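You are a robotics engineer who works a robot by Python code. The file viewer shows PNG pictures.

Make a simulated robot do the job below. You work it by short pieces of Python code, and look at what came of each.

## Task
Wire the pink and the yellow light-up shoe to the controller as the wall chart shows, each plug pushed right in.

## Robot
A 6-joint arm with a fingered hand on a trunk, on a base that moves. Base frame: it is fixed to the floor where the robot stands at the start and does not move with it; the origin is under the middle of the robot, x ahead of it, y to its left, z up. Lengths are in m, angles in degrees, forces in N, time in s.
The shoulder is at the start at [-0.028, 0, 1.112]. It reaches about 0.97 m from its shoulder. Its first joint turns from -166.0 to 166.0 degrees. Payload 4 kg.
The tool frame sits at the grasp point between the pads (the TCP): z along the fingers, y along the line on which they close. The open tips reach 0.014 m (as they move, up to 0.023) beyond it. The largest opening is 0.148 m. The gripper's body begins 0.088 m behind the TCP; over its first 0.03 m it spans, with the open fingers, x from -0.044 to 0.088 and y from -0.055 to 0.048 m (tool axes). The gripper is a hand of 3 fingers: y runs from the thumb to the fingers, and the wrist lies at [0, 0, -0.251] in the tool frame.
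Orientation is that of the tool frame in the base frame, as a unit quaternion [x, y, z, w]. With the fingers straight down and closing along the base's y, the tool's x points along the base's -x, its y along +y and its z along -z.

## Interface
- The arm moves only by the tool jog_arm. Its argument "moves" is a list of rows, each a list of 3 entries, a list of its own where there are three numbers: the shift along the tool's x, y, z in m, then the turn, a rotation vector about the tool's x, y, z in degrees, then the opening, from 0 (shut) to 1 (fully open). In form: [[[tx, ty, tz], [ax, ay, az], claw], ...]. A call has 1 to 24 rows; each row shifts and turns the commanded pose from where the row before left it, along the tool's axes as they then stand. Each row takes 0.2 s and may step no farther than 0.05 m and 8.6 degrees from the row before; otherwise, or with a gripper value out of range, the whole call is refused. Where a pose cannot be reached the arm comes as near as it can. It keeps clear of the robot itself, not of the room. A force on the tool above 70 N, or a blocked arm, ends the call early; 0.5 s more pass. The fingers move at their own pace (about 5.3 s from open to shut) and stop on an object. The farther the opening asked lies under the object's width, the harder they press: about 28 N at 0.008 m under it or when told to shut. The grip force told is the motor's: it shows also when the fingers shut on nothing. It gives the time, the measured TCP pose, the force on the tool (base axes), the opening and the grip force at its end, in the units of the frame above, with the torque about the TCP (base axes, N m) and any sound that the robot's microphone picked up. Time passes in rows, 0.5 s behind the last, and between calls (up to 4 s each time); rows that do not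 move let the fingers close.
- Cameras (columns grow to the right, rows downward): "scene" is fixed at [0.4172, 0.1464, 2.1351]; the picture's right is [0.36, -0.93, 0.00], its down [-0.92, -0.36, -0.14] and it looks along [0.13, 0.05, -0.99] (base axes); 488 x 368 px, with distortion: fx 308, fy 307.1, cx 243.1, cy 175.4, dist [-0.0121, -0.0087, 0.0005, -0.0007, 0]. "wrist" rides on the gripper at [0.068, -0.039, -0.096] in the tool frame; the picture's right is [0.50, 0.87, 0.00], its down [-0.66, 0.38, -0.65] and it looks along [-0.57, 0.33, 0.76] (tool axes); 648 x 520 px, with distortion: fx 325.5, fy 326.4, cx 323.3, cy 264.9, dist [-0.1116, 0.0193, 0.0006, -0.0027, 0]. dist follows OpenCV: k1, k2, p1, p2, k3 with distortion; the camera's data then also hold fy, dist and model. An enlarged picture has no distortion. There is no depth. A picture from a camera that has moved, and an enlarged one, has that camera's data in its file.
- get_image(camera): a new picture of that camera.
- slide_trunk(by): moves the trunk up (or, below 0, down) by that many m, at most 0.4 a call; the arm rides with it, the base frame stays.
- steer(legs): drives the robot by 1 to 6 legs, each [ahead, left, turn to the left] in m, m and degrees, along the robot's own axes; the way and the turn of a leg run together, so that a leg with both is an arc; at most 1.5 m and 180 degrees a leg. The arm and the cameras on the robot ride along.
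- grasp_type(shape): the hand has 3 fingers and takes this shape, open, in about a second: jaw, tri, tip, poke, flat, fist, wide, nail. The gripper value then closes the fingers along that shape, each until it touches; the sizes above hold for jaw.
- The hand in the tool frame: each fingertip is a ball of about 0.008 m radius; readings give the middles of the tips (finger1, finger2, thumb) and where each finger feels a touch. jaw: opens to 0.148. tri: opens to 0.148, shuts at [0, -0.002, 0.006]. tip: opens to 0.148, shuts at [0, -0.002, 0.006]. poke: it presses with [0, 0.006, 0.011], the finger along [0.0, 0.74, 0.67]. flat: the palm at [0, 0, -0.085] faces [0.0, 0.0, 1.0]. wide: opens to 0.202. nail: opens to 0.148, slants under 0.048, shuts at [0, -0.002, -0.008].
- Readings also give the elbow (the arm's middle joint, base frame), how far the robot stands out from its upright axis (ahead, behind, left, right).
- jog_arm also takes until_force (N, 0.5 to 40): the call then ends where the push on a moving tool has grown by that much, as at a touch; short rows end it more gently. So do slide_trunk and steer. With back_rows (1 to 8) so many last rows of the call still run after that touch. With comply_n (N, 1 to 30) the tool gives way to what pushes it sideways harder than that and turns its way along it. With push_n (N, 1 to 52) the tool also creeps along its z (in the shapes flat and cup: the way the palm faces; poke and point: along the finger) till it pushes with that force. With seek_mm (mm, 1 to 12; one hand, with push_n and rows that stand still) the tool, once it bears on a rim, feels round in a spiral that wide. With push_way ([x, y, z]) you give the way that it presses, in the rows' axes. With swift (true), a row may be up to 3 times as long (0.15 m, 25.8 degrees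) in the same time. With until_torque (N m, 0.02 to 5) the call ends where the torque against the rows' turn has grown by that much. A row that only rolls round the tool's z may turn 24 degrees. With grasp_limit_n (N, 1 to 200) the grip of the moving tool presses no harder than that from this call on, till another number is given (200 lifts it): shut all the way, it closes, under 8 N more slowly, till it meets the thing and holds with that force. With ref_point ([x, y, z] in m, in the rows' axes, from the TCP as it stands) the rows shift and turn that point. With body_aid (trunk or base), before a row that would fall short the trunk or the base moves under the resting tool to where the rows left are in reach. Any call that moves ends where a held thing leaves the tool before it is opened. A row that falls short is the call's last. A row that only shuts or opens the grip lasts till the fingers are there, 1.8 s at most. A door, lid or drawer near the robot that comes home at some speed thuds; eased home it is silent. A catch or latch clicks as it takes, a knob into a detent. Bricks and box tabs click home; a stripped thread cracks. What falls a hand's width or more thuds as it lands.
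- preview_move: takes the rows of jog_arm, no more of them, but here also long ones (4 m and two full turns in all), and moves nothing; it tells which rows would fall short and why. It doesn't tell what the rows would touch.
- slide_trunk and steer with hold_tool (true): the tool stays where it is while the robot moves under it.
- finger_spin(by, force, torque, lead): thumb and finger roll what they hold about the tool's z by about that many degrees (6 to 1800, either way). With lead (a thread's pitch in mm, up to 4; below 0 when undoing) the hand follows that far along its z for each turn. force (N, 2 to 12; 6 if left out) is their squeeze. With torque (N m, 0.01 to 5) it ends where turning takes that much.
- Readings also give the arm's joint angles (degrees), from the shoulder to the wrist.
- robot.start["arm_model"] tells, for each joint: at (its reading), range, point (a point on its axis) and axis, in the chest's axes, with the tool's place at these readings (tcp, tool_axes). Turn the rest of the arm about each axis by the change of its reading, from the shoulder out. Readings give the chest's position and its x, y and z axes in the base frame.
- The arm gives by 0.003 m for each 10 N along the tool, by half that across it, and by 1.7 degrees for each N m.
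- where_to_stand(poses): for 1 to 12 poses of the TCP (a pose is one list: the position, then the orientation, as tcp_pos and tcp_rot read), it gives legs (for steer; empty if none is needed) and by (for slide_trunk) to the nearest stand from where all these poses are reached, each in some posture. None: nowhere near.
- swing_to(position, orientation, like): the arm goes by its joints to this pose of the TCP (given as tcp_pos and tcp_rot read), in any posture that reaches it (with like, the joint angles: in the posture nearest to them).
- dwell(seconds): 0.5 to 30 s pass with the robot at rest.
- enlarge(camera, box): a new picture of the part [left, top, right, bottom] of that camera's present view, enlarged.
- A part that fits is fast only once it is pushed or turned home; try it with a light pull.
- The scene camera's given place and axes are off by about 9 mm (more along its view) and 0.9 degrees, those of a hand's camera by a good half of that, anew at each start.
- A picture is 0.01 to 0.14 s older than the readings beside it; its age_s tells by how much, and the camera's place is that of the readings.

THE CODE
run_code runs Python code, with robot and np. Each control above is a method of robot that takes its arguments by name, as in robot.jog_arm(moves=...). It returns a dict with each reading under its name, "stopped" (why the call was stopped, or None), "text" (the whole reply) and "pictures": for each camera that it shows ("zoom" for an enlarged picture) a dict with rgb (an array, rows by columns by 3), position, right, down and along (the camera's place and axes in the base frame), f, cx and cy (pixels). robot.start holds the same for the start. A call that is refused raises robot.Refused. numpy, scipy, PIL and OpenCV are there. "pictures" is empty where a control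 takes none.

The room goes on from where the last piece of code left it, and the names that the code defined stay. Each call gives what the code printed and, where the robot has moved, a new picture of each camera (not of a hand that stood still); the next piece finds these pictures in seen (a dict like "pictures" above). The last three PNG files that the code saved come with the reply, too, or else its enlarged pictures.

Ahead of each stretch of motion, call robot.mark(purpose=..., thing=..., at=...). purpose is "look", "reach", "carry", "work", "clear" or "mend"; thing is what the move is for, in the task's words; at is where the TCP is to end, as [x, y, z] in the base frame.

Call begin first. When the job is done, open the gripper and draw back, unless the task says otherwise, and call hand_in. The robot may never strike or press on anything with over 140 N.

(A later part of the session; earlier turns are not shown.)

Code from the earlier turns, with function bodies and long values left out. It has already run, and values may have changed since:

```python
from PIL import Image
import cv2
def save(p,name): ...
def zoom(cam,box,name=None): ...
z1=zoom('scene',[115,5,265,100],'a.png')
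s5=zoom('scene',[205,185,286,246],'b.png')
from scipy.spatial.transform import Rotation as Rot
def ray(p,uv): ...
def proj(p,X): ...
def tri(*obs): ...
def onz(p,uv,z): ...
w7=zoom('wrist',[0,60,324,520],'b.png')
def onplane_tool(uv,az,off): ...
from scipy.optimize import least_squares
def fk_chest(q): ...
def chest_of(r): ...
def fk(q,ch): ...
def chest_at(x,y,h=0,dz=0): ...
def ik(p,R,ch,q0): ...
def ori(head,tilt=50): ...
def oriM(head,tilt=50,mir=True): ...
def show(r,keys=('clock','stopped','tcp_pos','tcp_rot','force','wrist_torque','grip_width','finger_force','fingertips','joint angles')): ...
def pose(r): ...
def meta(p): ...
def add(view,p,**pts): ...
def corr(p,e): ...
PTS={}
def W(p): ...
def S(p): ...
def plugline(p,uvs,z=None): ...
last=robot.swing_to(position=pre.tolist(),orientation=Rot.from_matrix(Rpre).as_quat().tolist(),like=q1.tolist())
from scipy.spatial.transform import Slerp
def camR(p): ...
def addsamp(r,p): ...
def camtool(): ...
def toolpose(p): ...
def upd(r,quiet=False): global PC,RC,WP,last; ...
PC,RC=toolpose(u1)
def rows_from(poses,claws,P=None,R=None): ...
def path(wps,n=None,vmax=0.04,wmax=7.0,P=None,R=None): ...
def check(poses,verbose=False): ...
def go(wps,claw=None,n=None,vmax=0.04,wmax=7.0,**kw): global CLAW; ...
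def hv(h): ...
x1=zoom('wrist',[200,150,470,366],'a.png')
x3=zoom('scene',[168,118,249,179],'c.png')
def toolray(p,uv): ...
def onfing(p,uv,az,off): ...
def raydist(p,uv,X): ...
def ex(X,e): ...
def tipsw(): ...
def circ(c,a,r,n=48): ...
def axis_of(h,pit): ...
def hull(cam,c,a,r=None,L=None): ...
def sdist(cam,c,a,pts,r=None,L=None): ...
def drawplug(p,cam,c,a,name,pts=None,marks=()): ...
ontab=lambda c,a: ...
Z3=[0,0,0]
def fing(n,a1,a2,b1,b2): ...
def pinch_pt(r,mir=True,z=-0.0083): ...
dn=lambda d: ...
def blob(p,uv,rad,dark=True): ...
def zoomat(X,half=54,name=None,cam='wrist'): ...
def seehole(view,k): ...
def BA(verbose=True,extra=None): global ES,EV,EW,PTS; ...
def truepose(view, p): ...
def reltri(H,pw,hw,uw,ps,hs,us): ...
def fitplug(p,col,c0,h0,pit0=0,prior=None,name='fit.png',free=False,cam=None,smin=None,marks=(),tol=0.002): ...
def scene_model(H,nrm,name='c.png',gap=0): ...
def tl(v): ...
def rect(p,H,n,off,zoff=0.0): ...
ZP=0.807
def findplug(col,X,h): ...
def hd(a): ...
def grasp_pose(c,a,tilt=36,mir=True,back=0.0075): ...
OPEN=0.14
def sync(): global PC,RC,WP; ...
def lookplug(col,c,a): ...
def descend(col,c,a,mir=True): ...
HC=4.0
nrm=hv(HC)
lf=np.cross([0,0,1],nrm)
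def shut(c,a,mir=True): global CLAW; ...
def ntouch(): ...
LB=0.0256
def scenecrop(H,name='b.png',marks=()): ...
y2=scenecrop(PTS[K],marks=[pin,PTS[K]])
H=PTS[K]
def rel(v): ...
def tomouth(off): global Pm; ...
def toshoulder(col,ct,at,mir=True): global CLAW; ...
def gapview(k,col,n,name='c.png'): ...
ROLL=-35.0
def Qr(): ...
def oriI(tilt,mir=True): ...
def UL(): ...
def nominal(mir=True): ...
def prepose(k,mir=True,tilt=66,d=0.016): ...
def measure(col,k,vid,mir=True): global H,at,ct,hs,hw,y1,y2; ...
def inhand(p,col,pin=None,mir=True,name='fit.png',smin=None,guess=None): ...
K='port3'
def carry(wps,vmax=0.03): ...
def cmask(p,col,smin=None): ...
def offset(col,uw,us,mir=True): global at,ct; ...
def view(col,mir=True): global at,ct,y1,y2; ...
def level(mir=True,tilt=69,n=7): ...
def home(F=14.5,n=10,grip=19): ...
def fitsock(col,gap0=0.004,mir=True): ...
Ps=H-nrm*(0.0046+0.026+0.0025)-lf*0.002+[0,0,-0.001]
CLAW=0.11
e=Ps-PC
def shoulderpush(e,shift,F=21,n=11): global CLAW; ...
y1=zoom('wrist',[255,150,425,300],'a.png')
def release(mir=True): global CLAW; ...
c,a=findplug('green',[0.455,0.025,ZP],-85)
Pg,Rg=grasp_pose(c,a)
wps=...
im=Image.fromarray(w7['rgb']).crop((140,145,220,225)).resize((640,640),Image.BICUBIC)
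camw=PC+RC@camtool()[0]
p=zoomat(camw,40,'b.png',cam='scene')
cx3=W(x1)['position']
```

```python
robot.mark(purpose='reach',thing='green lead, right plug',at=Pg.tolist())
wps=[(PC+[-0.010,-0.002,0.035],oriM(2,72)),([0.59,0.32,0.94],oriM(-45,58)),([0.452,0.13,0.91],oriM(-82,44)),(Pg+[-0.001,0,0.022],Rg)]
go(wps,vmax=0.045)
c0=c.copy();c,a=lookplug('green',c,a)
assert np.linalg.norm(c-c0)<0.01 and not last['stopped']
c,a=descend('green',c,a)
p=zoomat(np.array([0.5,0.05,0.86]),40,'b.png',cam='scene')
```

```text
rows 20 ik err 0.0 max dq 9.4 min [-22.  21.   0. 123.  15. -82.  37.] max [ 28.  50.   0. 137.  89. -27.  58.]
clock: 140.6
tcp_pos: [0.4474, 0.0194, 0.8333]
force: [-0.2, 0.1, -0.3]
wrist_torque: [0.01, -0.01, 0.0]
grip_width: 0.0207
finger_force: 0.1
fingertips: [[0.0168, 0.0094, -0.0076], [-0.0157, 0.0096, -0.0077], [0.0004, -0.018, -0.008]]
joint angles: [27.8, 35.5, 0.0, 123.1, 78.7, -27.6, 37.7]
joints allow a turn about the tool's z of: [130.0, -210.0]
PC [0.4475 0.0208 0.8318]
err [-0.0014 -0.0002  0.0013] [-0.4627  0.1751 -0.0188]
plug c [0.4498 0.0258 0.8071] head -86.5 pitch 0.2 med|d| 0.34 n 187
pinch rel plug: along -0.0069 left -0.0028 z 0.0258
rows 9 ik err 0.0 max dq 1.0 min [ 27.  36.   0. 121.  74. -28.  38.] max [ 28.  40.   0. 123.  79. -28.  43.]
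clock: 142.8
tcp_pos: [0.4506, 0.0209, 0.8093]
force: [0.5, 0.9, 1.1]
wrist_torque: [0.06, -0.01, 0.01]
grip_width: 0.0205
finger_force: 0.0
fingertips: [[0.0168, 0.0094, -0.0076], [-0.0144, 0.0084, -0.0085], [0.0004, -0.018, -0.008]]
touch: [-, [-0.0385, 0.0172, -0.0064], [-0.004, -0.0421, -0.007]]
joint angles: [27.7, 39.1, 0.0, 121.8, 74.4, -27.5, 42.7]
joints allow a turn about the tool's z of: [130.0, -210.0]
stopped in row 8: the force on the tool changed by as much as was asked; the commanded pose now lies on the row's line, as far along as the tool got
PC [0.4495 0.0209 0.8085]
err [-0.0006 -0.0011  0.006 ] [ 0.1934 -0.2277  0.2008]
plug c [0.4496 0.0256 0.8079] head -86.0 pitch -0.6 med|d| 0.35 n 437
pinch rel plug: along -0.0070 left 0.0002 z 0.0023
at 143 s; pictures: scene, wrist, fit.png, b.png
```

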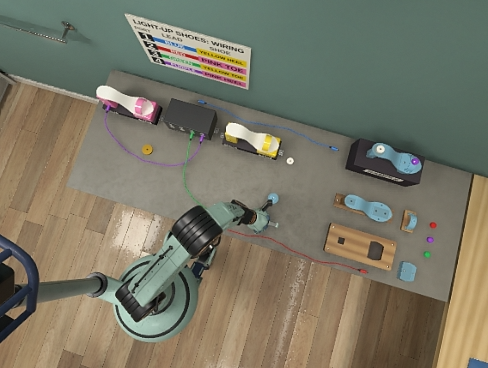

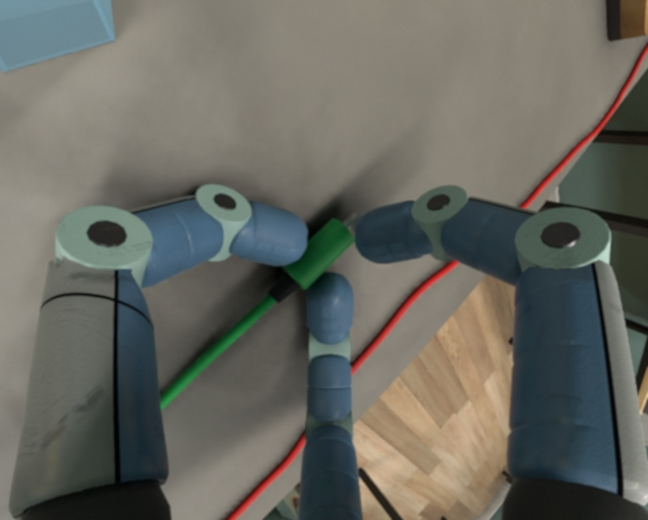

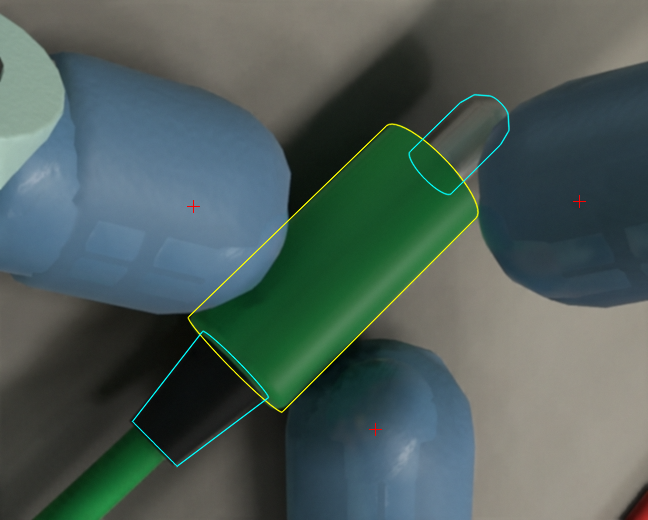

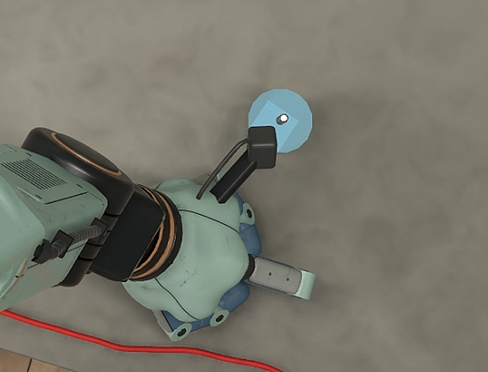

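```python
def handspheres(r=0.018):
    S_=[]
    for az in (30,150,-90):
        e=np.array([np.cos(np.radians(az)),np.sin(np.radians(az)),0]);z=np.array([0,0,1.])
        ch=[(r,-0.008,0.009),(r+0.023,-0.014,0.009),(0.049+0.6*r,-0.043,0.011),(0.042,-0.088,0.014),(0.036,-0.108,0.019)]
        for (r1,z1,s1),(r2,z2,s2) in zip(ch,ch[1:]):
            for t in (0,0.33,0.66,1): S_.append((e*(r1+(r2-r1)*t)+z*(z1+(z2-z1)*t),s1+(s2-s1)*t))
    S_+=[(np.array([0,0,z]),s) for z,s in[(-0.115,0.042),(-0.15,0.032),(-0.18,0.036),(-0.21,0.042),(-0.251,0.055)]]
    S_+=[(np.array([0.075,-0.043,-0.106]),0.018),(np.array([0.055,-0.032,-0.11]),0.012)]
    return np.array([s[0] for s in S_]),np.array([s[1] for s in S_])
def boxd(X,org,f0,f1,l0,l1,z1):
    q=np.stack([(X-org)@nrm,(X-org)@lf,X[:,2]],1);lo=np.array([f0,l0,0.7]);hi=np.array([f1,l1,z1]);d=np.maximum(lo-q,q-hi)
    return np.linalg.norm(np.maximum(d,0),axis=1)+np.minimum(d.max(1),0)
WALL=tri((S(z1),(435,308)),(W(w7),(258,411)))[0];print('wall',WALL,tri((S(z1),(118,218)),(W(w7),(440,441))))
def clear(poses,r=0.018):
    C_,Rr=handspheres(r);out={}
    for i,(p,R) in enumerate(poses):
        X=p+C_@R.T
        dr=np.hypot(X[:,0]-0.5495,X[:,1]-0.047)-0.022;dz=X[:,2]-0.888
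        D=dict(piece=np.hypot(np.maximum(dr,0),np.maximum(dz,0)),table=X[:,2]-0.801,wall=(WALL-X)@nrm,
          ctrl=boxd(X,PTS['port4'],0,0.107,-0.03,0.168,0.905),yheel=boxd(X,PTS['yheel'],-0.005,0.055,-0.09,0.025,0.955),ytoe=boxd(X,PTS['ytoe'],0,0.075,-0.045,0.06,0.925),
          pheel=boxd(X,PTS['pheel'],-0.005,0.055,-0.09,0.025,0.955),ptoe=boxd(X,PTS['ptoe'],0,0.075,-0.045,0.06,0.925),
          gold=np.hypot(np.maximum(np.hypot(X[:,0]-0.567,X[:,1]-0.639)-0.023,0),np.maximum(X[:,2]-0.81,0)))
        for k,d in D.items():
            m=(d-Rr).min()
            if k not in out or m<out[k][0]: out[k]=(round(float(m),3),i)
    print({k:v for k,v in out.items() if v[0]<0.05});return out
def rl(deg,R): return Rot.from_rotvec(nrm*np.radians(deg)).as_matrix()@R
ROLL=-20.0;K='ytoe';Pi,Ri=prepose(K)
wps=[([0.452,0.05,0.90],oriM(-80,42)),([0.54,0.17,0.93],rl(-8,oriM(-30,56))),([0.64,0.16,0.885],rl(-18,oriM(-4,64))),(Pi+[-0.015,0.002,0.008],Ri),(Pi,Ri)]
ps=path(wps,vmax=0.03,P=PC+[0,0,0.017]);ok=check(ps);o=clear(ps,0.013)
clear([(PTS[K]-0.034*nrm,oriI(80))]);clear([(PTS[K]-0.034*nrm,rl(-20,oriM(0,80)))])
assert ok and o['piece'][0]>0.006
shut(c,a)
assert ntouch()==3 and last['grip_width']>0.005
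robot.mark(purpose='carry',thing='green lead, right plug to the yellow toe',at=Pi.tolist())
carry(wps);measure('green',K,'w9')
```

```text
wall [0.9267 0.2945 0.9599] (array([0.8983, 0.7163, 0.9591]), [0.0011, 0.0011])
rows 19 ik err 0.0 max dq 11.0 min [ 11.  22.   0. 114. -26. -66.  35.] max [ 28.  50.   0. 146.  79. -27.  55.]
{'piece': (0.025, 17), 'table': (0.016, 18), 'ytoe': (0.021, 18)}
{'piece': (0.018, 0), 'table': (0.007, 0), 'ytoe': (0.03, 0)}
{'piece': (0.023, 0), 'table': (0.006, 0), 'ytoe': (0.03, 0)}
clock: 144.6
tcp_pos: [0.4503, 0.0207, 0.8076]
force: [0.3, 0.1, 2.1]
mean force: [-0.36, 0.03, 0.77]
wrist_torque: [0.0, 0.0, -0.01]
grip_width: 0.0076
finger_force: 4.6
fingertips: [[0.0071, 0.0046, -0.01], [-0.011, 0.0077, -0.0074], [-0.0004, -0.0134, -0.008]]
touch: [[0.0008, 0.0009, -0.0025], [-0.0089, 0.0022, -0.0012], [-0.0046, -0.0077, -0.001]]
joint angles: [27.7, 39.2, 0.0, 121.8, 74.3, -27.6, 42.9]
joints allow a turn about the tool's z of: [130.0, -210.0]
PC [0.4501 0.0206 0.8086]
rows 22 ik err 0.0 max dq 11.1 min [ 11.  22.   0. 114. -26. -66.  35.] max [ 28.  50.   0. 146.  79. -27.  55.]
clock: 149.5
tcp_pos: [0.6913, 0.1339, 0.8524]
force: [-0.9, -1.2, -1.2]
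wrist_torque: [-0.03, -0.01, -0.02]
grip_width: 0.0082
finger_force: 4.9
fingertips: [[0.0077, 0.0054, -0.009], [-0.011, 0.0077, -0.0074], [-0.0004, -0.0134, -0.008]]
touch: [[0.0033, 0.0012, -0.0004], [-0.0089, 0.0021, -0.0013], [-0.005, -0.0083, -0.0017]]
joint angles: [27.7, 49.8, 0.0, 113.5, -25.7, -60.3, 46.4]
joints allow a turn about the tool's z of: [120.0, -210.0]
PC [0.6897 0.1337 0.8526]
err [ 0.0015  0.0005 -0.0004]
plug c [0.6875 0.1342 0.8518] head 4.2 pitch 3.4 med|d| 1.73 n 159
in hand: top -0.0014 left 0.0008 z -0.0018 | rel tilt 62.6 yaw -1.0
wrist hole pred [381.2 180.3] seen [368.2 170.7] dia 6.1 pin [319.7 245.4]
scene hole [384.9 216.5] pin pred [357.2 347.7] | fwd 0.0128 left 0.0005 up 0.0042
at 149 s; pictures: scene, wrist, a.png, fit.png, b.png
```

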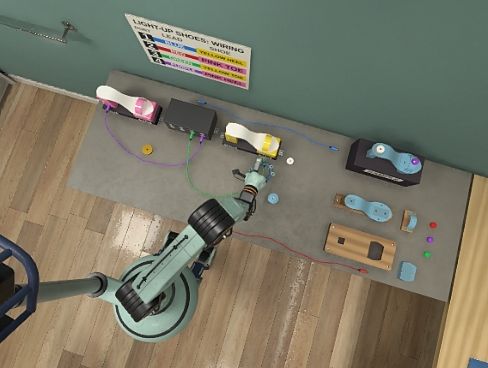

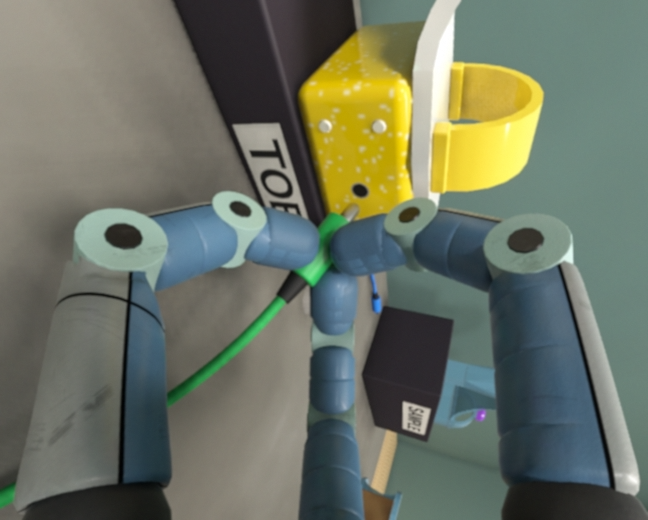

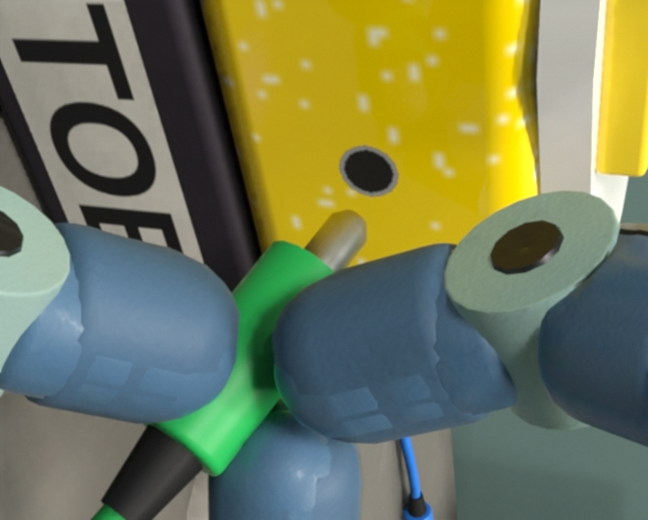

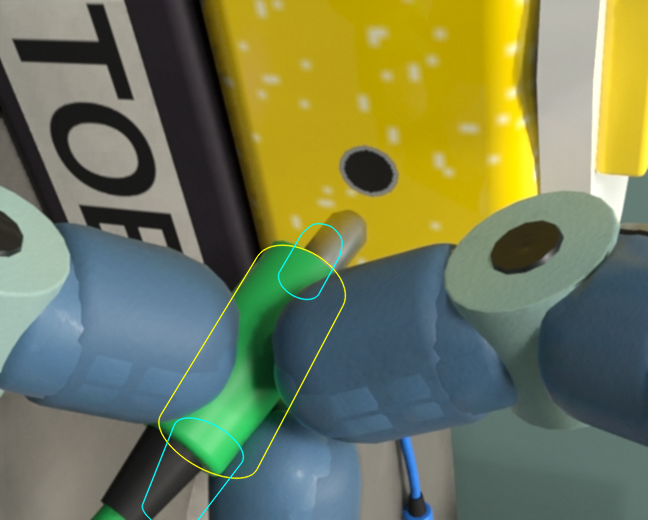

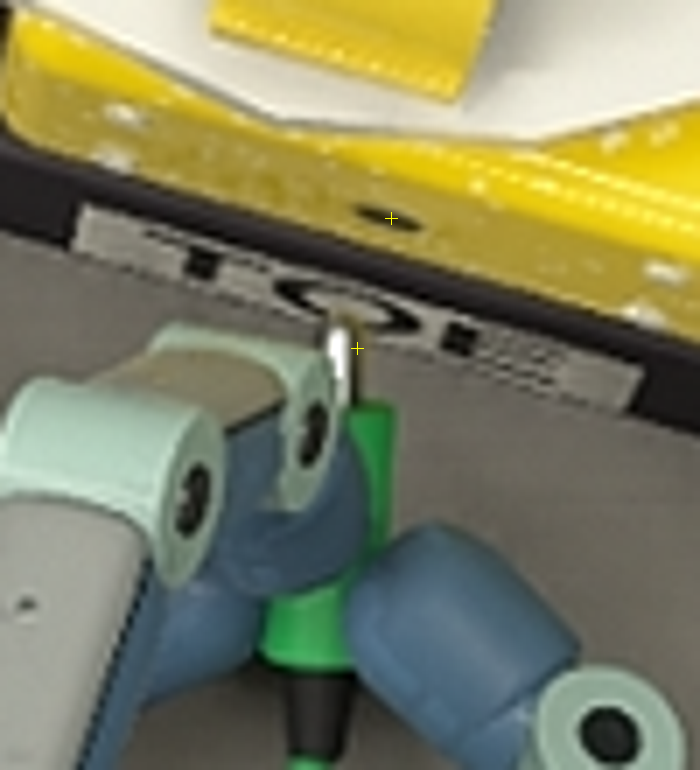

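```python
def fitplug(p,col,c0,h0,pit0=0,prior=None,name='fit.png',free=False,cam=None,smin=None,marks=(),tol=0.002):
    cam=cam or W(p);m=cmask(p,col,smin);uv=proj(cam,c0);px=p['f']/np.linalg.norm(c0-cam['position'])
    m=cv2.morphologyEx(m,cv2.MORPH_CLOSE,np.ones((3,3),np.uint8))
    k=max(3,int(px*0.0009)|1);m=cv2.morphologyEx(m,cv2.MORPH_OPEN,cv2.getStructuringElement(cv2.MORPH_ELLIPSE,(k,k)))
    cs=[c for c in cv2.findContours(m,cv2.RETR_EXTERNAL,cv2.CHAIN_APPROX_NONE)[0] if cv2.contourArea(c)>(px*0.004)**2]
    a0=axis_of(*np.radians([h0,pit0]))
    sel=[c for c in cs if sdist(cam,c0,a0,c[:,0].mean(0)[None])[0]<px*tol]
    cn=np.vstack(sel) if sel else max(cs,key=lambda c:cv2.pointPolygonTest(c,(float(uv[0]),float(uv[1])),True))
    hl=cv2.convexHull(cn)
    pts=np.array([q for q in cn[:,0] if cv2.pointPolygonTest(hl,(float(q[0]),float(q[1])),True)<max(1.5,px*0.0004)],float)
    w=np.sqrt(25/len(pts))
    def f(x,sc):
        c=x[:3];a=axis_of(x[3],x[4]);d=sdist(cam,c,a,pts)+0.5
        d=np.sign(d)*sc*np.sqrt(np.log1p((d/sc)**2))*np.where(d>0,1.3,0.8)
        return np.r_[d*w,prior(c,a) if prior else []]
    best=None
    for dp,scs in((0,(30,5,1.5)),(0,(5,1.5)),(7,(5,1.5)),(-7,(5,1.5))):
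        x=np.r_[c0,np.radians([h0,pit0+dp])]
        for sc_ in scs: s=least_squares(f,x,args=(sc_,),x_scale=[.001]*3+[.05]*2);x=s.x
        if best is None or s.cost<best.cost: best=s
    x=best.x;c=x[:3];a=axis_of(x[3],x[4]);d=sdist(cam,c,a,pts)+0.5
    print('plug c',c,'head %.1f pitch %.1f'%tuple(np.degrees(x[3:5])),'med|d| %.2f n %d'%(np.median(abs(d)),len(pts)))
    if name:
        im=np.ascontiguousarray(p['rgb']).copy();im[pts[:,1].astype(int),pts[:,0].astype(int)]=(255,255,255);drawplug({'rgb':im},cam,c,a,name,marks=marks)
    return c,a
hs=np.array([387,217.])
off=offset('green',(345,232),(340,340))
robot.mark(purpose='work',thing='green plug into the yellow toe',at=(PC+off+0.002*nrm+UL()[0]*0.009).tolist())
tomouth(off);view('green')
```

```text
plug c [0.6884 0.1332 0.8502] head 19.5 pitch 20.9 med|d| 1.12 n 227
in hand: top -0.0027 left 0.0004 z -0.0003 | rel tilt 40.8 yaw 6.5
wrist only fwd 0.0141 left -0.0021 up -0.0017
stereo [0.0002, 0.0002] fwd 0.0136 left -0.0013 up -0.0012
rows 9 ik err 0.0 max dq 0.5 min [ 27.  50.   0. 111. -26. -60.  46.] max [ 28.  50.   0. 113. -25. -58.  47.]
clock: 151.7
tcp_pos: [0.7042, 0.1328, 0.8507]
force: [-0.5, -0.8, 0.4]
wrist_torque: [-0.02, -0.02, 0.0]
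grip_width: 0.0084
finger_force: 6.3
fingertips: [[0.0063, 0.0048, -0.0086], [-0.011, 0.0077, -0.0074], [0.0001, -0.0141, -0.0081]]
touch: [[0.003, 0.0001, -0.002], [-0.0087, 0.0006, -0.001], [-0.005, -0.0092, -0.0019]]
joint angles: [27.0, 50.5, 0.0, 111.1, -25.2, -58.7, 47.0]
joints allow a turn about the tool's z of: [120.0, -220.0]
stopped in row 9: the force on the tool changed by as much as was asked; the commanded pose now lies on the row's line, as far along as the tool got
PC [0.703  0.1327 0.8513]
err [-0.0036 -0.0006  0.0001] [ 0.0611 -0.0275  0.0142]
depth of pin centre -0.0006028263566127054
plug c [0.6998 0.1336 0.8505] head 4.6 pitch 3.7 med|d| 2.59 n 235
in hand: top -0.0016 left 0.0013 z -0.0027 | rel tilt 62.2 yaw -0.6
body front to face 0.0074 | nose up 3.7 nose left -0.7
at 152 s; pictures: scene, wrist, b.png, fit.png
```

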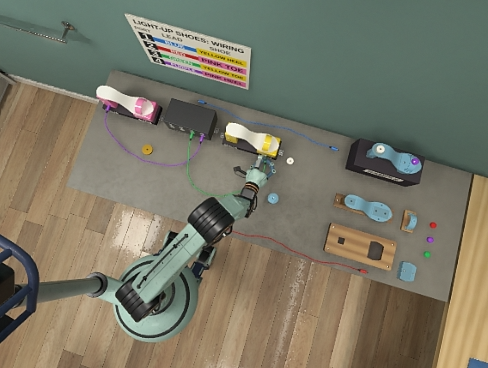

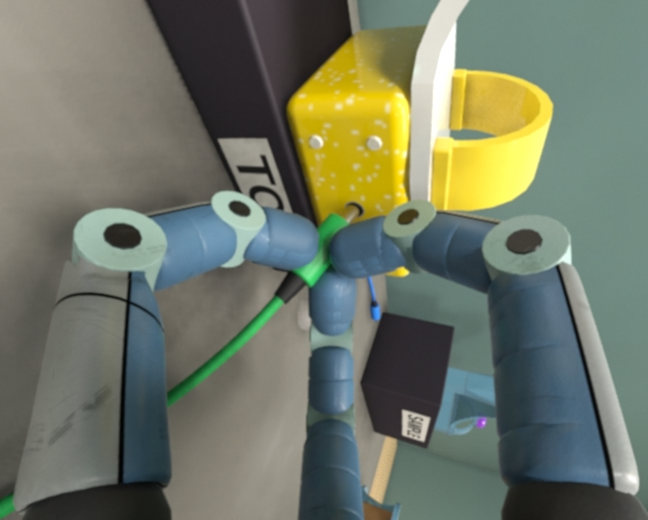

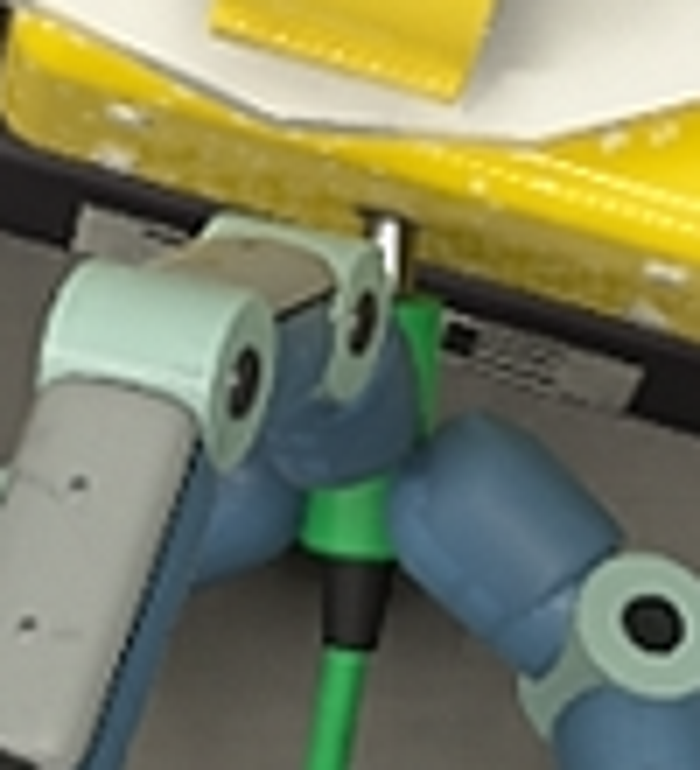

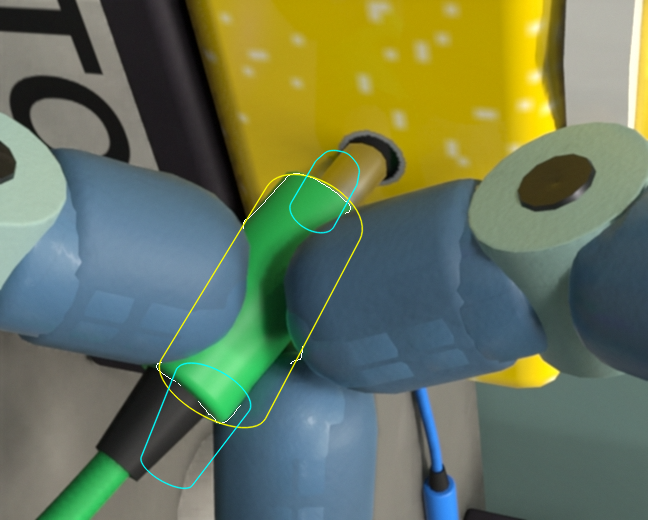

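```python
_cm=cmask
def cmask(p,col,smin=None):
    h=cv2.cvtColor(np.ascontiguousarray(p['rgb']),cv2.COLOR_RGB2HSV);a,b=dict(purple=(130,150),green=(52,74),red=(174,7),blue=(100,114))[col]
    hm=((h[...,0]>=a)&(h[...,0]<=b)) if a<b else ((h[...,0]>=a)|(h[...,0]<=b))
    m=(hm&(h[...,1]>(smin or dict(blue=165,purple=75,green=90,red=110)[col]))&(h[...,2]>(55 if col=='purple' else 28))).astype(np.uint8)
    if p['rgb'].shape[1]==648:
        k=int(p['f']/0.115*0.003)|1;core=cv2.morphologyEx(m,cv2.MORPH_OPEN,cv2.getStructuringElement(cv2.MORPH_ELLIPSE,(k,k)))
        m=m&cv2.dilate(core,cv2.getStructuringElement(cv2.MORPH_ELLIPSE,((k//3)|1,(k//3)|1)))
    return m
ct,at=inhand(y1,'green',pin=(364,163))
A_=tri((W(y1),(364,163)),(S(y2),(388,228)));B_=tri((W(y1),(118,466)),(S(y2),(355,648)));d=A_[0]-B_[0];print(A_,B_,np.linalg.norm(d));d/=np.linalg.norm(d)
U,L=UL();print(np.degrees(np.arcsin([d@U,d@L])),np.degrees(np.arcsin([RC@at@U,RC@at@L])))
assert np.linalg.norm(d-RC@at)<0.12
at=at+RC.T@d;at/=np.linalg.norm(at)
level(tilt=70,n=8);ct,at=nominal();at=np.array([0.866*0.36,0.5*0.36,0.933]);ct=ct+[-0.0015,-0.001,-0.002];view('green')
```

```text
plug c [0.7014 0.132  0.8485] head 18.8 pitch 22.4 med|d| 1.27 n 247
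in hand: top -0.0032 left 0.0003 z -0.0004 | rel tilt 39.7 yaw 5.3
(array([0.7192, 0.137 , 0.8555]), [0.0002, 0.0002]) (array([0.6806, 0.1253, 0.8399]), [0.0001, 0.0001]) 0.043265820009780055
[24.137   4.1843] [26.0053  5.2734]
shift fwd -0.0000 left 0.0056 up 0.0111
rows 8 ik err 0.0 max dq 0.8 min [ 26.  50.   0. 111. -25. -65.  46.] max [ 27.  51.   0. 112. -23. -59.  47.]
clock: 153.5
tcp_pos: [0.7036, 0.1383, 0.8609]
force: [-3.4, -1.0, -1.1]
wrist_torque: [-0.02, -0.01, -0.01]
grip_width: 0.0075
finger_force: 7.0
fingertips: [[0.0039, 0.0026, -0.0128], [-0.011, 0.0077, -0.0074], [0.0001, -0.0141, -0.0081]]
touch: [[0.0003, -0.001, -0.005], [-0.0085, 0.0012, -0.0021], [-0.0042, -0.0084, -0.0035]]
joint angles: [26.5, 51.1, 0.0, 112.2, -23.6, -64.5, 46.3]
joints allow a turn about the tool's z of: [120.0, -210.0]
PC [0.7038 0.1383 0.8607]
plug c [0.7019 0.1376 0.8574] head -6.2 pitch -11.8 med|d| 1.05 n 211
in hand: top -0.0038 left 0.0005 z -0.0008 | rel tilt 84.3 yaw -3.7
body front to face 0.0054 | nose up -14.5 nose left -5.4
at 154 s; pictures: scene, wrist, b.png, fit.png
```

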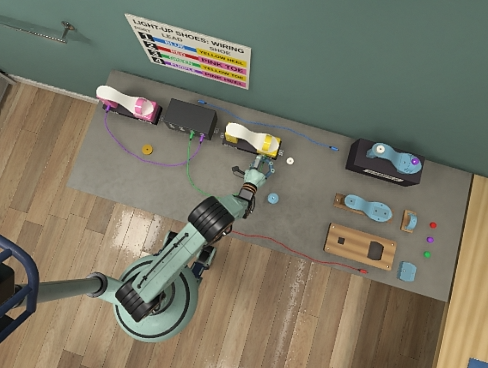

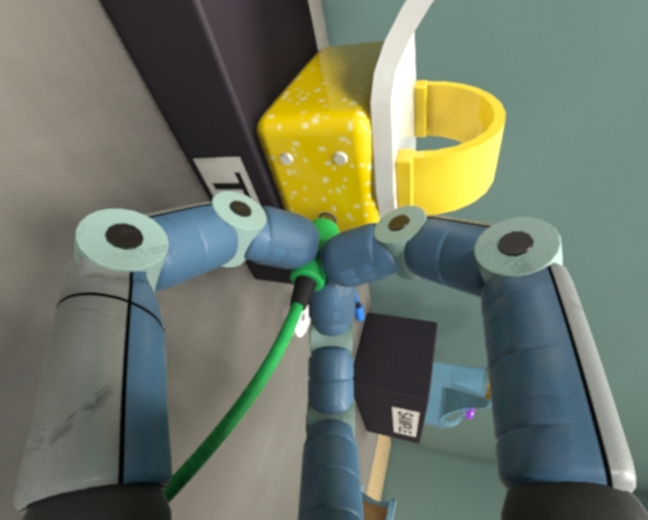

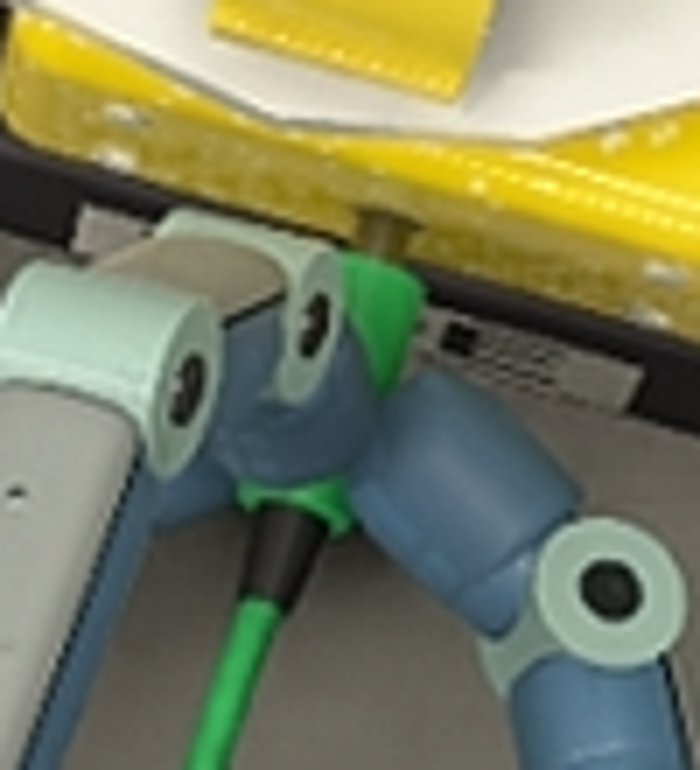

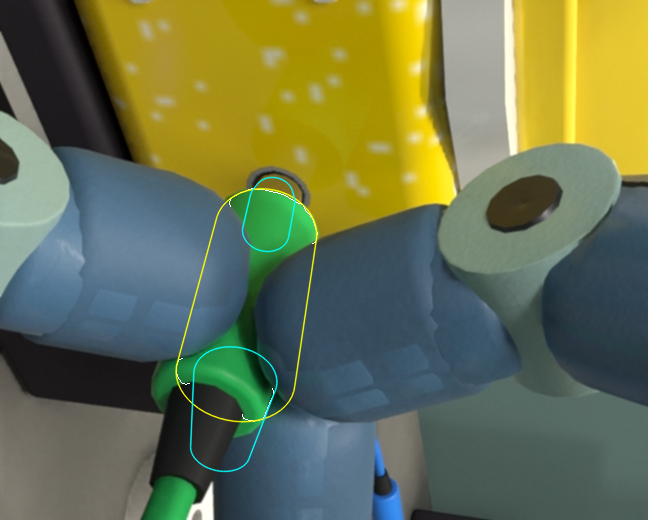

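```python
def cmask(p,col,smin=None):
    h=cv2.cvtColor(np.ascontiguousarray(p['rgb']),cv2.COLOR_RGB2HSV);a,b=dict(purple=(130,150),green=(52,75),red=(174,7),blue=(100,114))[col]
    hm=((h[...,0]>=a)&(h[...,0]<=b)) if a<b else ((h[...,0]>=a)|(h[...,0]<=b))
    return (hm&(h[...,1]>(smin or dict(blue=165,purple=75,green=90,red=110)[col]))&(h[...,2]>(55 if col=='purple' else 28))).astype(np.uint8)
def stereodir(pw,ps,bw,bs):
    A_=tri((W(y1),pw),(S(y2),ps));B_=tri((W(y1),bw),(S(y2),bs));d=A_[0]-B_[0];n_=np.linalg.norm(d);d/=n_;U,L=UL()
    print('len %.4f nose up %.1f left %.1f'%(n_,*np.degrees(np.arcsin([d@U,d@L]))),A_[1],B_[1]);return d
d=stereodir((278,196),(387,217),(181,483),(263,603))
ct,at=inhand(y1,'green',guess=(ct,RC.T@d))
assert np.degrees(np.arccos(d@nrm))<6
home(F=8,n=6,grip=11);view('green');_=gapview(K,'green',nrm)
```

```text
len 0.0420 nose up -4.1 left -0.5 [0.0002, 0.0002] [0.0001, 0.0001]
plug c [0.7002 0.1377 0.8566] head 1.2 pitch -4.1 med|d| 0.62 n 242
in hand: top -0.0050 left 0.0009 z -0.0021 | rel tilt 74.6 yaw 0.6
clock: 154.8
tcp_pos: [0.706, 0.1374, 0.8612]
force: [-7.9, -2.0, -1.6]
mean force: [-5.31, -1.4, -2.23]
wrist_torque: [0.02, 0.06, -0.04]
grip_width: 0.0075
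finger_force: 11.0
fingertips: [[0.0039, 0.0026, -0.0128], [-0.011, 0.0077, -0.0074], [0.0001, -0.0141, -0.0081]]
touch: [[-0.0007, -0.001, -0.0052], [-0.0091, 0.0011, -0.0012], [-0.0038, -0.0086, -0.0026]]
joint angles: [26.4, 51.2, 0.0, 111.8, -23.5, -64.1, 46.5]
joints allow a turn about the tool's z of: [120.0, -210.0]
PC [0.7045 0.1379 0.8615]
moved fwd 0.0006 left -0.0005 up 0.0009
plug c [0.7005 0.1373 0.8575] head 2.1 pitch -4.1 med|d| 0.65 n 242
in hand: top -0.0051 left 0.0009 z -0.0024 | rel tilt 74.2 yaw 1.4
body front to face 0.0064 | nose up -4.5 nose left -0.4
ytoe front edge -0.6  rear edge -30.6  boot end -40.5 mm
at 155 s; pictures: scene, wrist, b.png, fit.png, c.png
```

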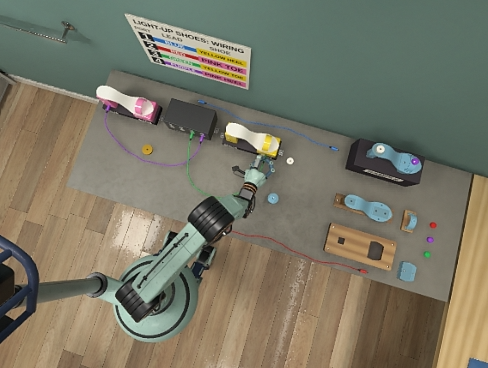

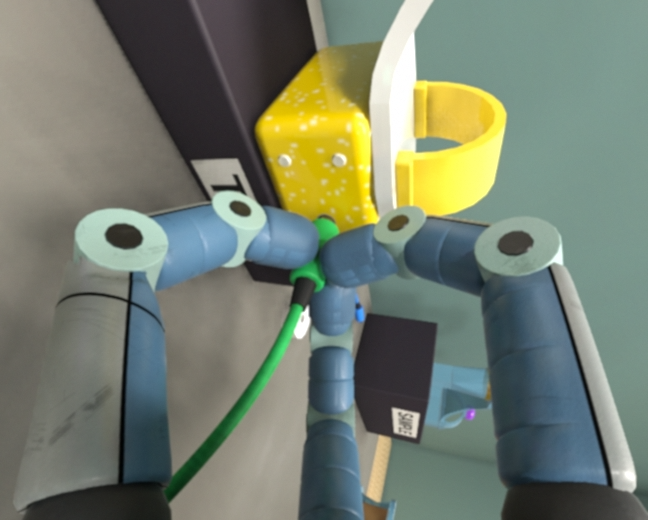

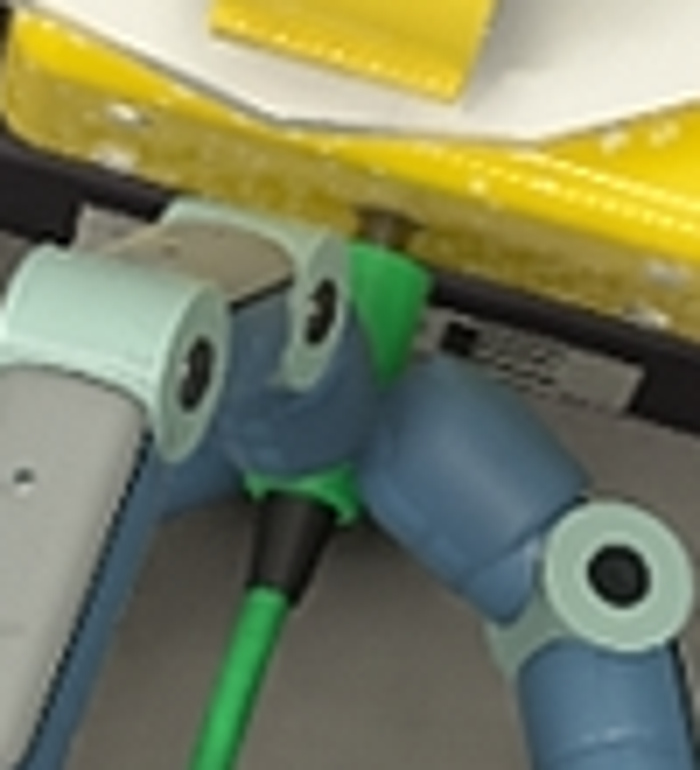

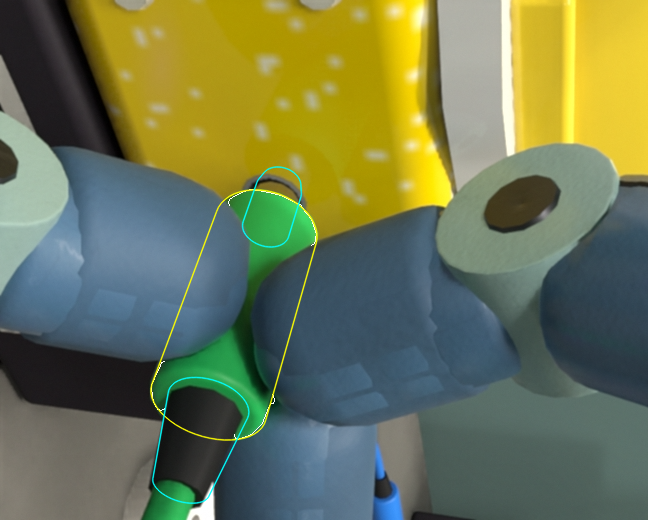

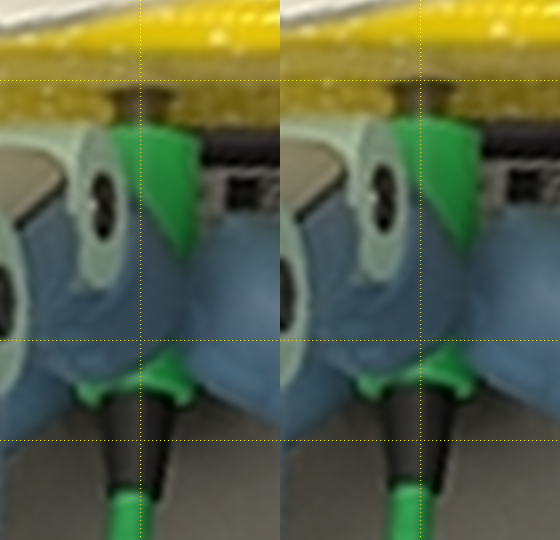

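```python
def toshoulder(col,gap=0.0046,mir=True,tilt=80,yaw=0):
    global CLAW,Hl
    F=np.array(last['force'])*0.5+np.array(last.get('mean force',last['force']))*0.5;u=F/2200
    cw=PC+RC@ct;aw=RC@at;Hl=cw+aw*(LB/2+gap)
    Rs=Qr()@oriM(HC+yaw,tilt,mir);Ps=Hl-nrm*(gap+0.026+0.0025)+[0,0,-0.0005]
    CLAW=0.115
    poses=path([(Ps,Rs)],n=5,vmax=0.009,wmax=4);assert check(poses);clear(poses,0.0165)
    rows=[[tl(u),Z3,CLAW],[tl(-nrm*0.0002),Z3,CLAW],[tl(-nrm*0.0002),Z3,CLAW]]+rows_from(poses,[CLAW]*len(poses))
    upd(robot.jog_arm(moves=rows));sync();print('err',rel(PC-Ps))
    p=zoom('wrist',[245,150,425,310] if mir else [230,150,410,310],'a.png')
    c0=Hl-nrm*(gap+LB/2)
    c,a=fitplug(p,col,c0,HC,2,prior=lambda c,a:np.r_[(c-c0)/0.0012,(a-nrm)/0.06],tol=0.003)
    e=c-a*(LB/2+0.0025)-PC;print('to go',rel(e));return e,a
e,aw=toshoulder('green',yaw=-2);_=gapview(K,'green',nrm)
```

```text
rows 5 ik err 0.0 max dq 6.1 min [ 27.  51.   0. 112. -29. -80.  45.] max [ 30.  58.   0. 112. -24. -66.  46.]
{'piece': (0.021, 4), 'table': (0.006, 4), 'ytoe': (0.008, 0)}
clock: 156.8
tcp_pos: [0.6847, 0.1381, 0.8561]
force: [-0.5, 0.3, -0.5]
wrist_torque: [0.03, -0.02, -0.02]
grip_width: 0.0174
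finger_force: 0.0
fingertips: [[0.0137, 0.0077, -0.0078], [-0.0143, 0.0092, -0.0077], [0.0007, -0.0168, -0.0079]]
joint angles: [29.6, 57.8, 0.0, 111.6, -28.3, -80.2, 45.0]
joints allow a turn about the tool's z of: [120.0, -210.0]
PC [0.6849 0.1369 0.8551]
err fwd 0.0002 left 0.0013 up -0.0006
plug c [0.7029 0.1359 0.8554] head 4.4 pitch -2.5 med|d| 0.97 n 408
to go fwd 0.0026 left -0.0024 up 0.0010
ytoe front edge -4.8  rear edge -30.5  boot end -40.9 mm
at 157 s; pictures: scene, wrist, a.png, fit.png, c.png
```

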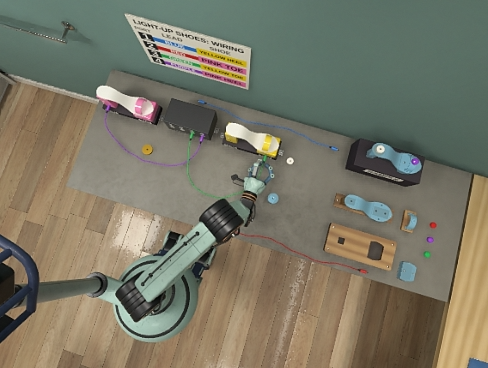

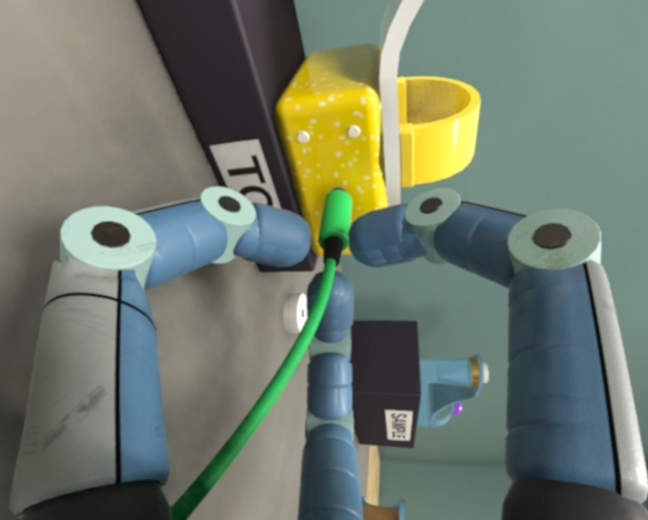

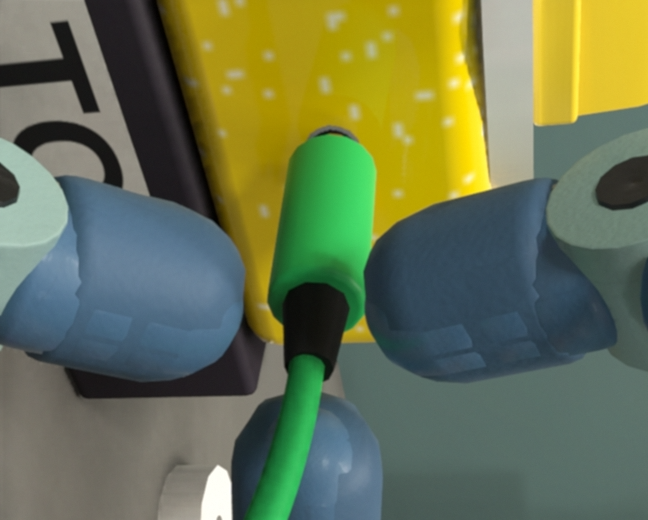

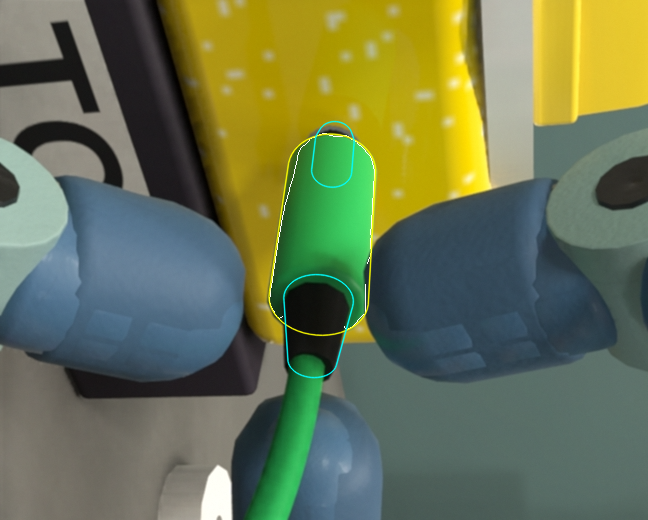

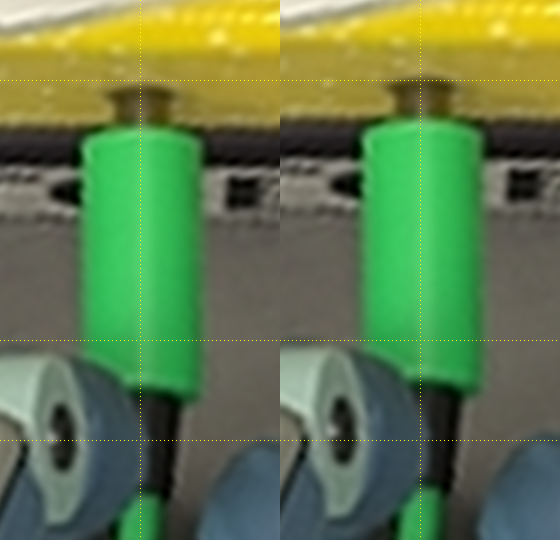

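```python
shoulderpush(nrm*0.001-lf*0.0012+[0,0,0.001],np.array([0,0,-0.0008]))
y1=zoom('wrist',[255,150,425,300],'a.png');_=gapview(K,'green',nrm)
```

```text
[[0.0067, 0.0034, -0.0068], [-0.0091, 0.0049, -0.0069], [-0.0007, -0.0083, -0.0067]] [[0.0017, 0.0007, -0.0005], [-0.004, 0.0017, -0.0041], [-0.001, -0.0029, -0.0056]] 0.0006 None
clock: 160.4
tcp_pos: [0.6916, 0.1354, 0.8553]
force: [-22.5, 0.7, 0.0]
mean force: [-16.25, 0.11, 0.33]
wrist_torque: [-0.01, -0.02, -0.01]
grip_width: 0.0028
finger_force: 13.8
fingertips: [[0.0073, 0.0036, -0.0087], [-0.0081, 0.005, -0.0092], [0.0009, -0.0091, -0.0089]]
touch: [[0.001, 0.001, -0.0014], [-0.0042, 0.0012, -0.0028], [-0.001, -0.002, -0.0013]]
joint angles: [29.2, 58.0, 0.0, 110.2, -27.9, -78.9, 45.6]
joints allow a turn about the tool's z of: [120.0, -210.0]
heard: snap
PC [0.691  0.1357 0.8566]
moved fwd 0.0067 left 0.0013 up 0.0000
ytoe front edge 0.4  rear edge -25.0  boot end -41.9 mm
at 160 s; pictures: scene, wrist, a.png, c.png
```

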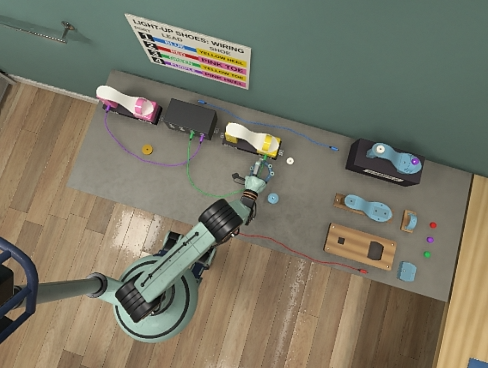

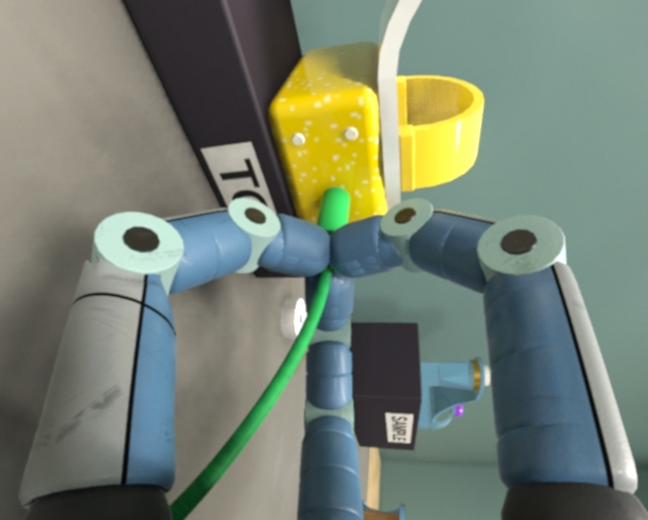

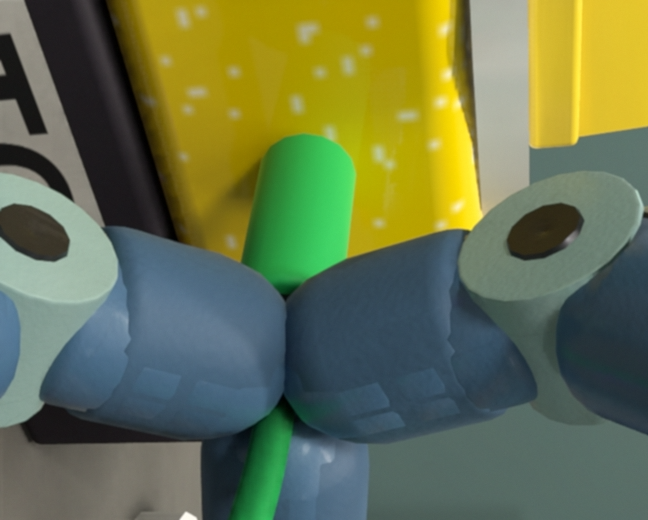

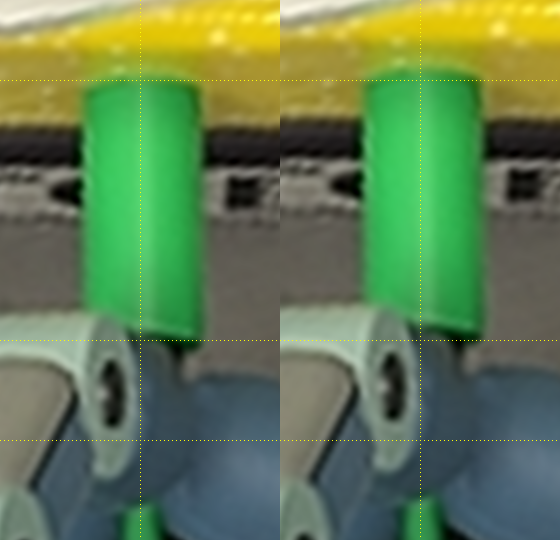

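```python
def release(mir=True,yaw=0,side=0.0):
    global CLAW
    F=np.array(last['force']);u=(F@nrm)*nrm/2200
    Re=rl(ROLL*0.6,oriM(HC+yaw,72,mir));sl=Slerp([0,1],Rot.from_matrix([RC,Re]))
    poses=[(PC-nrm*d+[0,0,z]+lf*side*s*s,sl(s).as_matrix()) for d,z,s in[(0.0005,0,0.1),(0.003,0.001,0.35),(0.009,0.005,0.65),(0.018,0.016,1.0)]]
    clear(poses);CLAW=OPEN
    rows=[[tl(u*0.4),Z3,0.0]]*2+[[tl(u*0.2),Z3,OPEN]]+rows_from(poses,[OPEN]*4)
    upd(robot.jog_arm(moves=rows))
robot.mark(purpose='clear',thing='green plug in the yellow toe',at=(PC-nrm*0.018+[0,0,0.016]).tolist())
release(yaw=-3,side=0.002)
_=gapview(K,'green',nrm)
c=PTS['redL'].copy();c[2]=ZP;a=hv(94.5);print(c)
Pg,Rg=grasp_pose(c,a)
wps=[(PC+[-0.010,0.008,0.045],rl(-8,oriM(3,66))),([0.58,0.19,0.945],oriM(40,52)),([0.42,0.215,0.90],oriM(85,40)),(Pg+[0,0,0.022],Rg)]
ps=path(wps,vmax=0.045);ok=check(ps,True);clear(ps)
print(robot.preview_move(moves=rows_from(ps,[CLAW]*len(ps)))['text'])
```

```text
{'piece': (0.022, 3), 'table': (0.007, 0), 'ytoe': (0.025, 0)}
clock: 162.3
tcp_pos: [0.6722, 0.1376, 0.8721]
force: [0.4, -0.9, -0.1]
wrist_torque: [0.02, -0.02, 0.0]
grip_width: 0.0207
finger_force: 0.0
fingertips: [[0.0161, 0.0086, -0.0078], [-0.0155, 0.0089, -0.008], [0.0003, -0.0188, -0.0086]]
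joint angles: [29.8, 49.9, 0.0, 117.0, -28.6, -70.3, 53.9]
joints allow a turn about the tool's z of: [110.0, -220.0]
PC [0.6729 0.1372 0.8726]
ytoe front edge 0.4  rear edge -25.7  boot end -35.5 mm
[0.3601 0.2138 0.807 ]
rows 18 ik err 0.0 max dq 12.1 min [  30.   31.    0.  114. -142.  -68.   55.] max [ 44.  48.   0. 123. -29. -51.  94.]
[[  30.   48.    0.  118.  -29.  -68.   55.]
 [  30.   41.    0.  121.  -32.  -61.   60.]
 [  32.   37.    0.  121.  -42.  -56.   66.]
 [  35.   34.    0.  121.  -54.  -54.   72.]
 [  37.   33.    0.  120.  -66.  -53.   78.]
 [  38.   32.    0.  118.  -78.  -53.   84.]
 [  40.   31.    0.  117.  -89.  -55.   90.]
 [  41.   31.    0.  115.  -99.  -57.   94.]
 [  42.   31.    0.  114. -106.  -59.   94.]
 [  42.   31.    0.  114. -113.  -61.   92.]
 [  43.   31.    0.  114. -119.  -62.   90.]
 [  43.   31.    0.  114. -124.  -63.   88.]
 [  44.   31.    0.  115. -130.  -63.   85.]
 [  44.   31.    0.  116. -135.  -63.   82.]
 [  44.   31.    0.  118. -140.  -61.   78.]
 [  44.   34.    0.  121. -142.  -56.   72.]
 [  44.   36.    0.  122. -142.  -52.   68.]
 [  44.   37.    0.  123. -142.  -51.   67.]]
{'piece': (0.025, 0), 'table': (0.02, 17), 'ytoe': (0.039, 0)}
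every row is in reach
fingertips at the last pose, as now bent (base frame): [[0.358, 0.227, 0.848], [0.375, 0.206, 0.832], [0.343, 0.203, 0.832]]
at 162 s; pictures: scene, wrist, c.png
```

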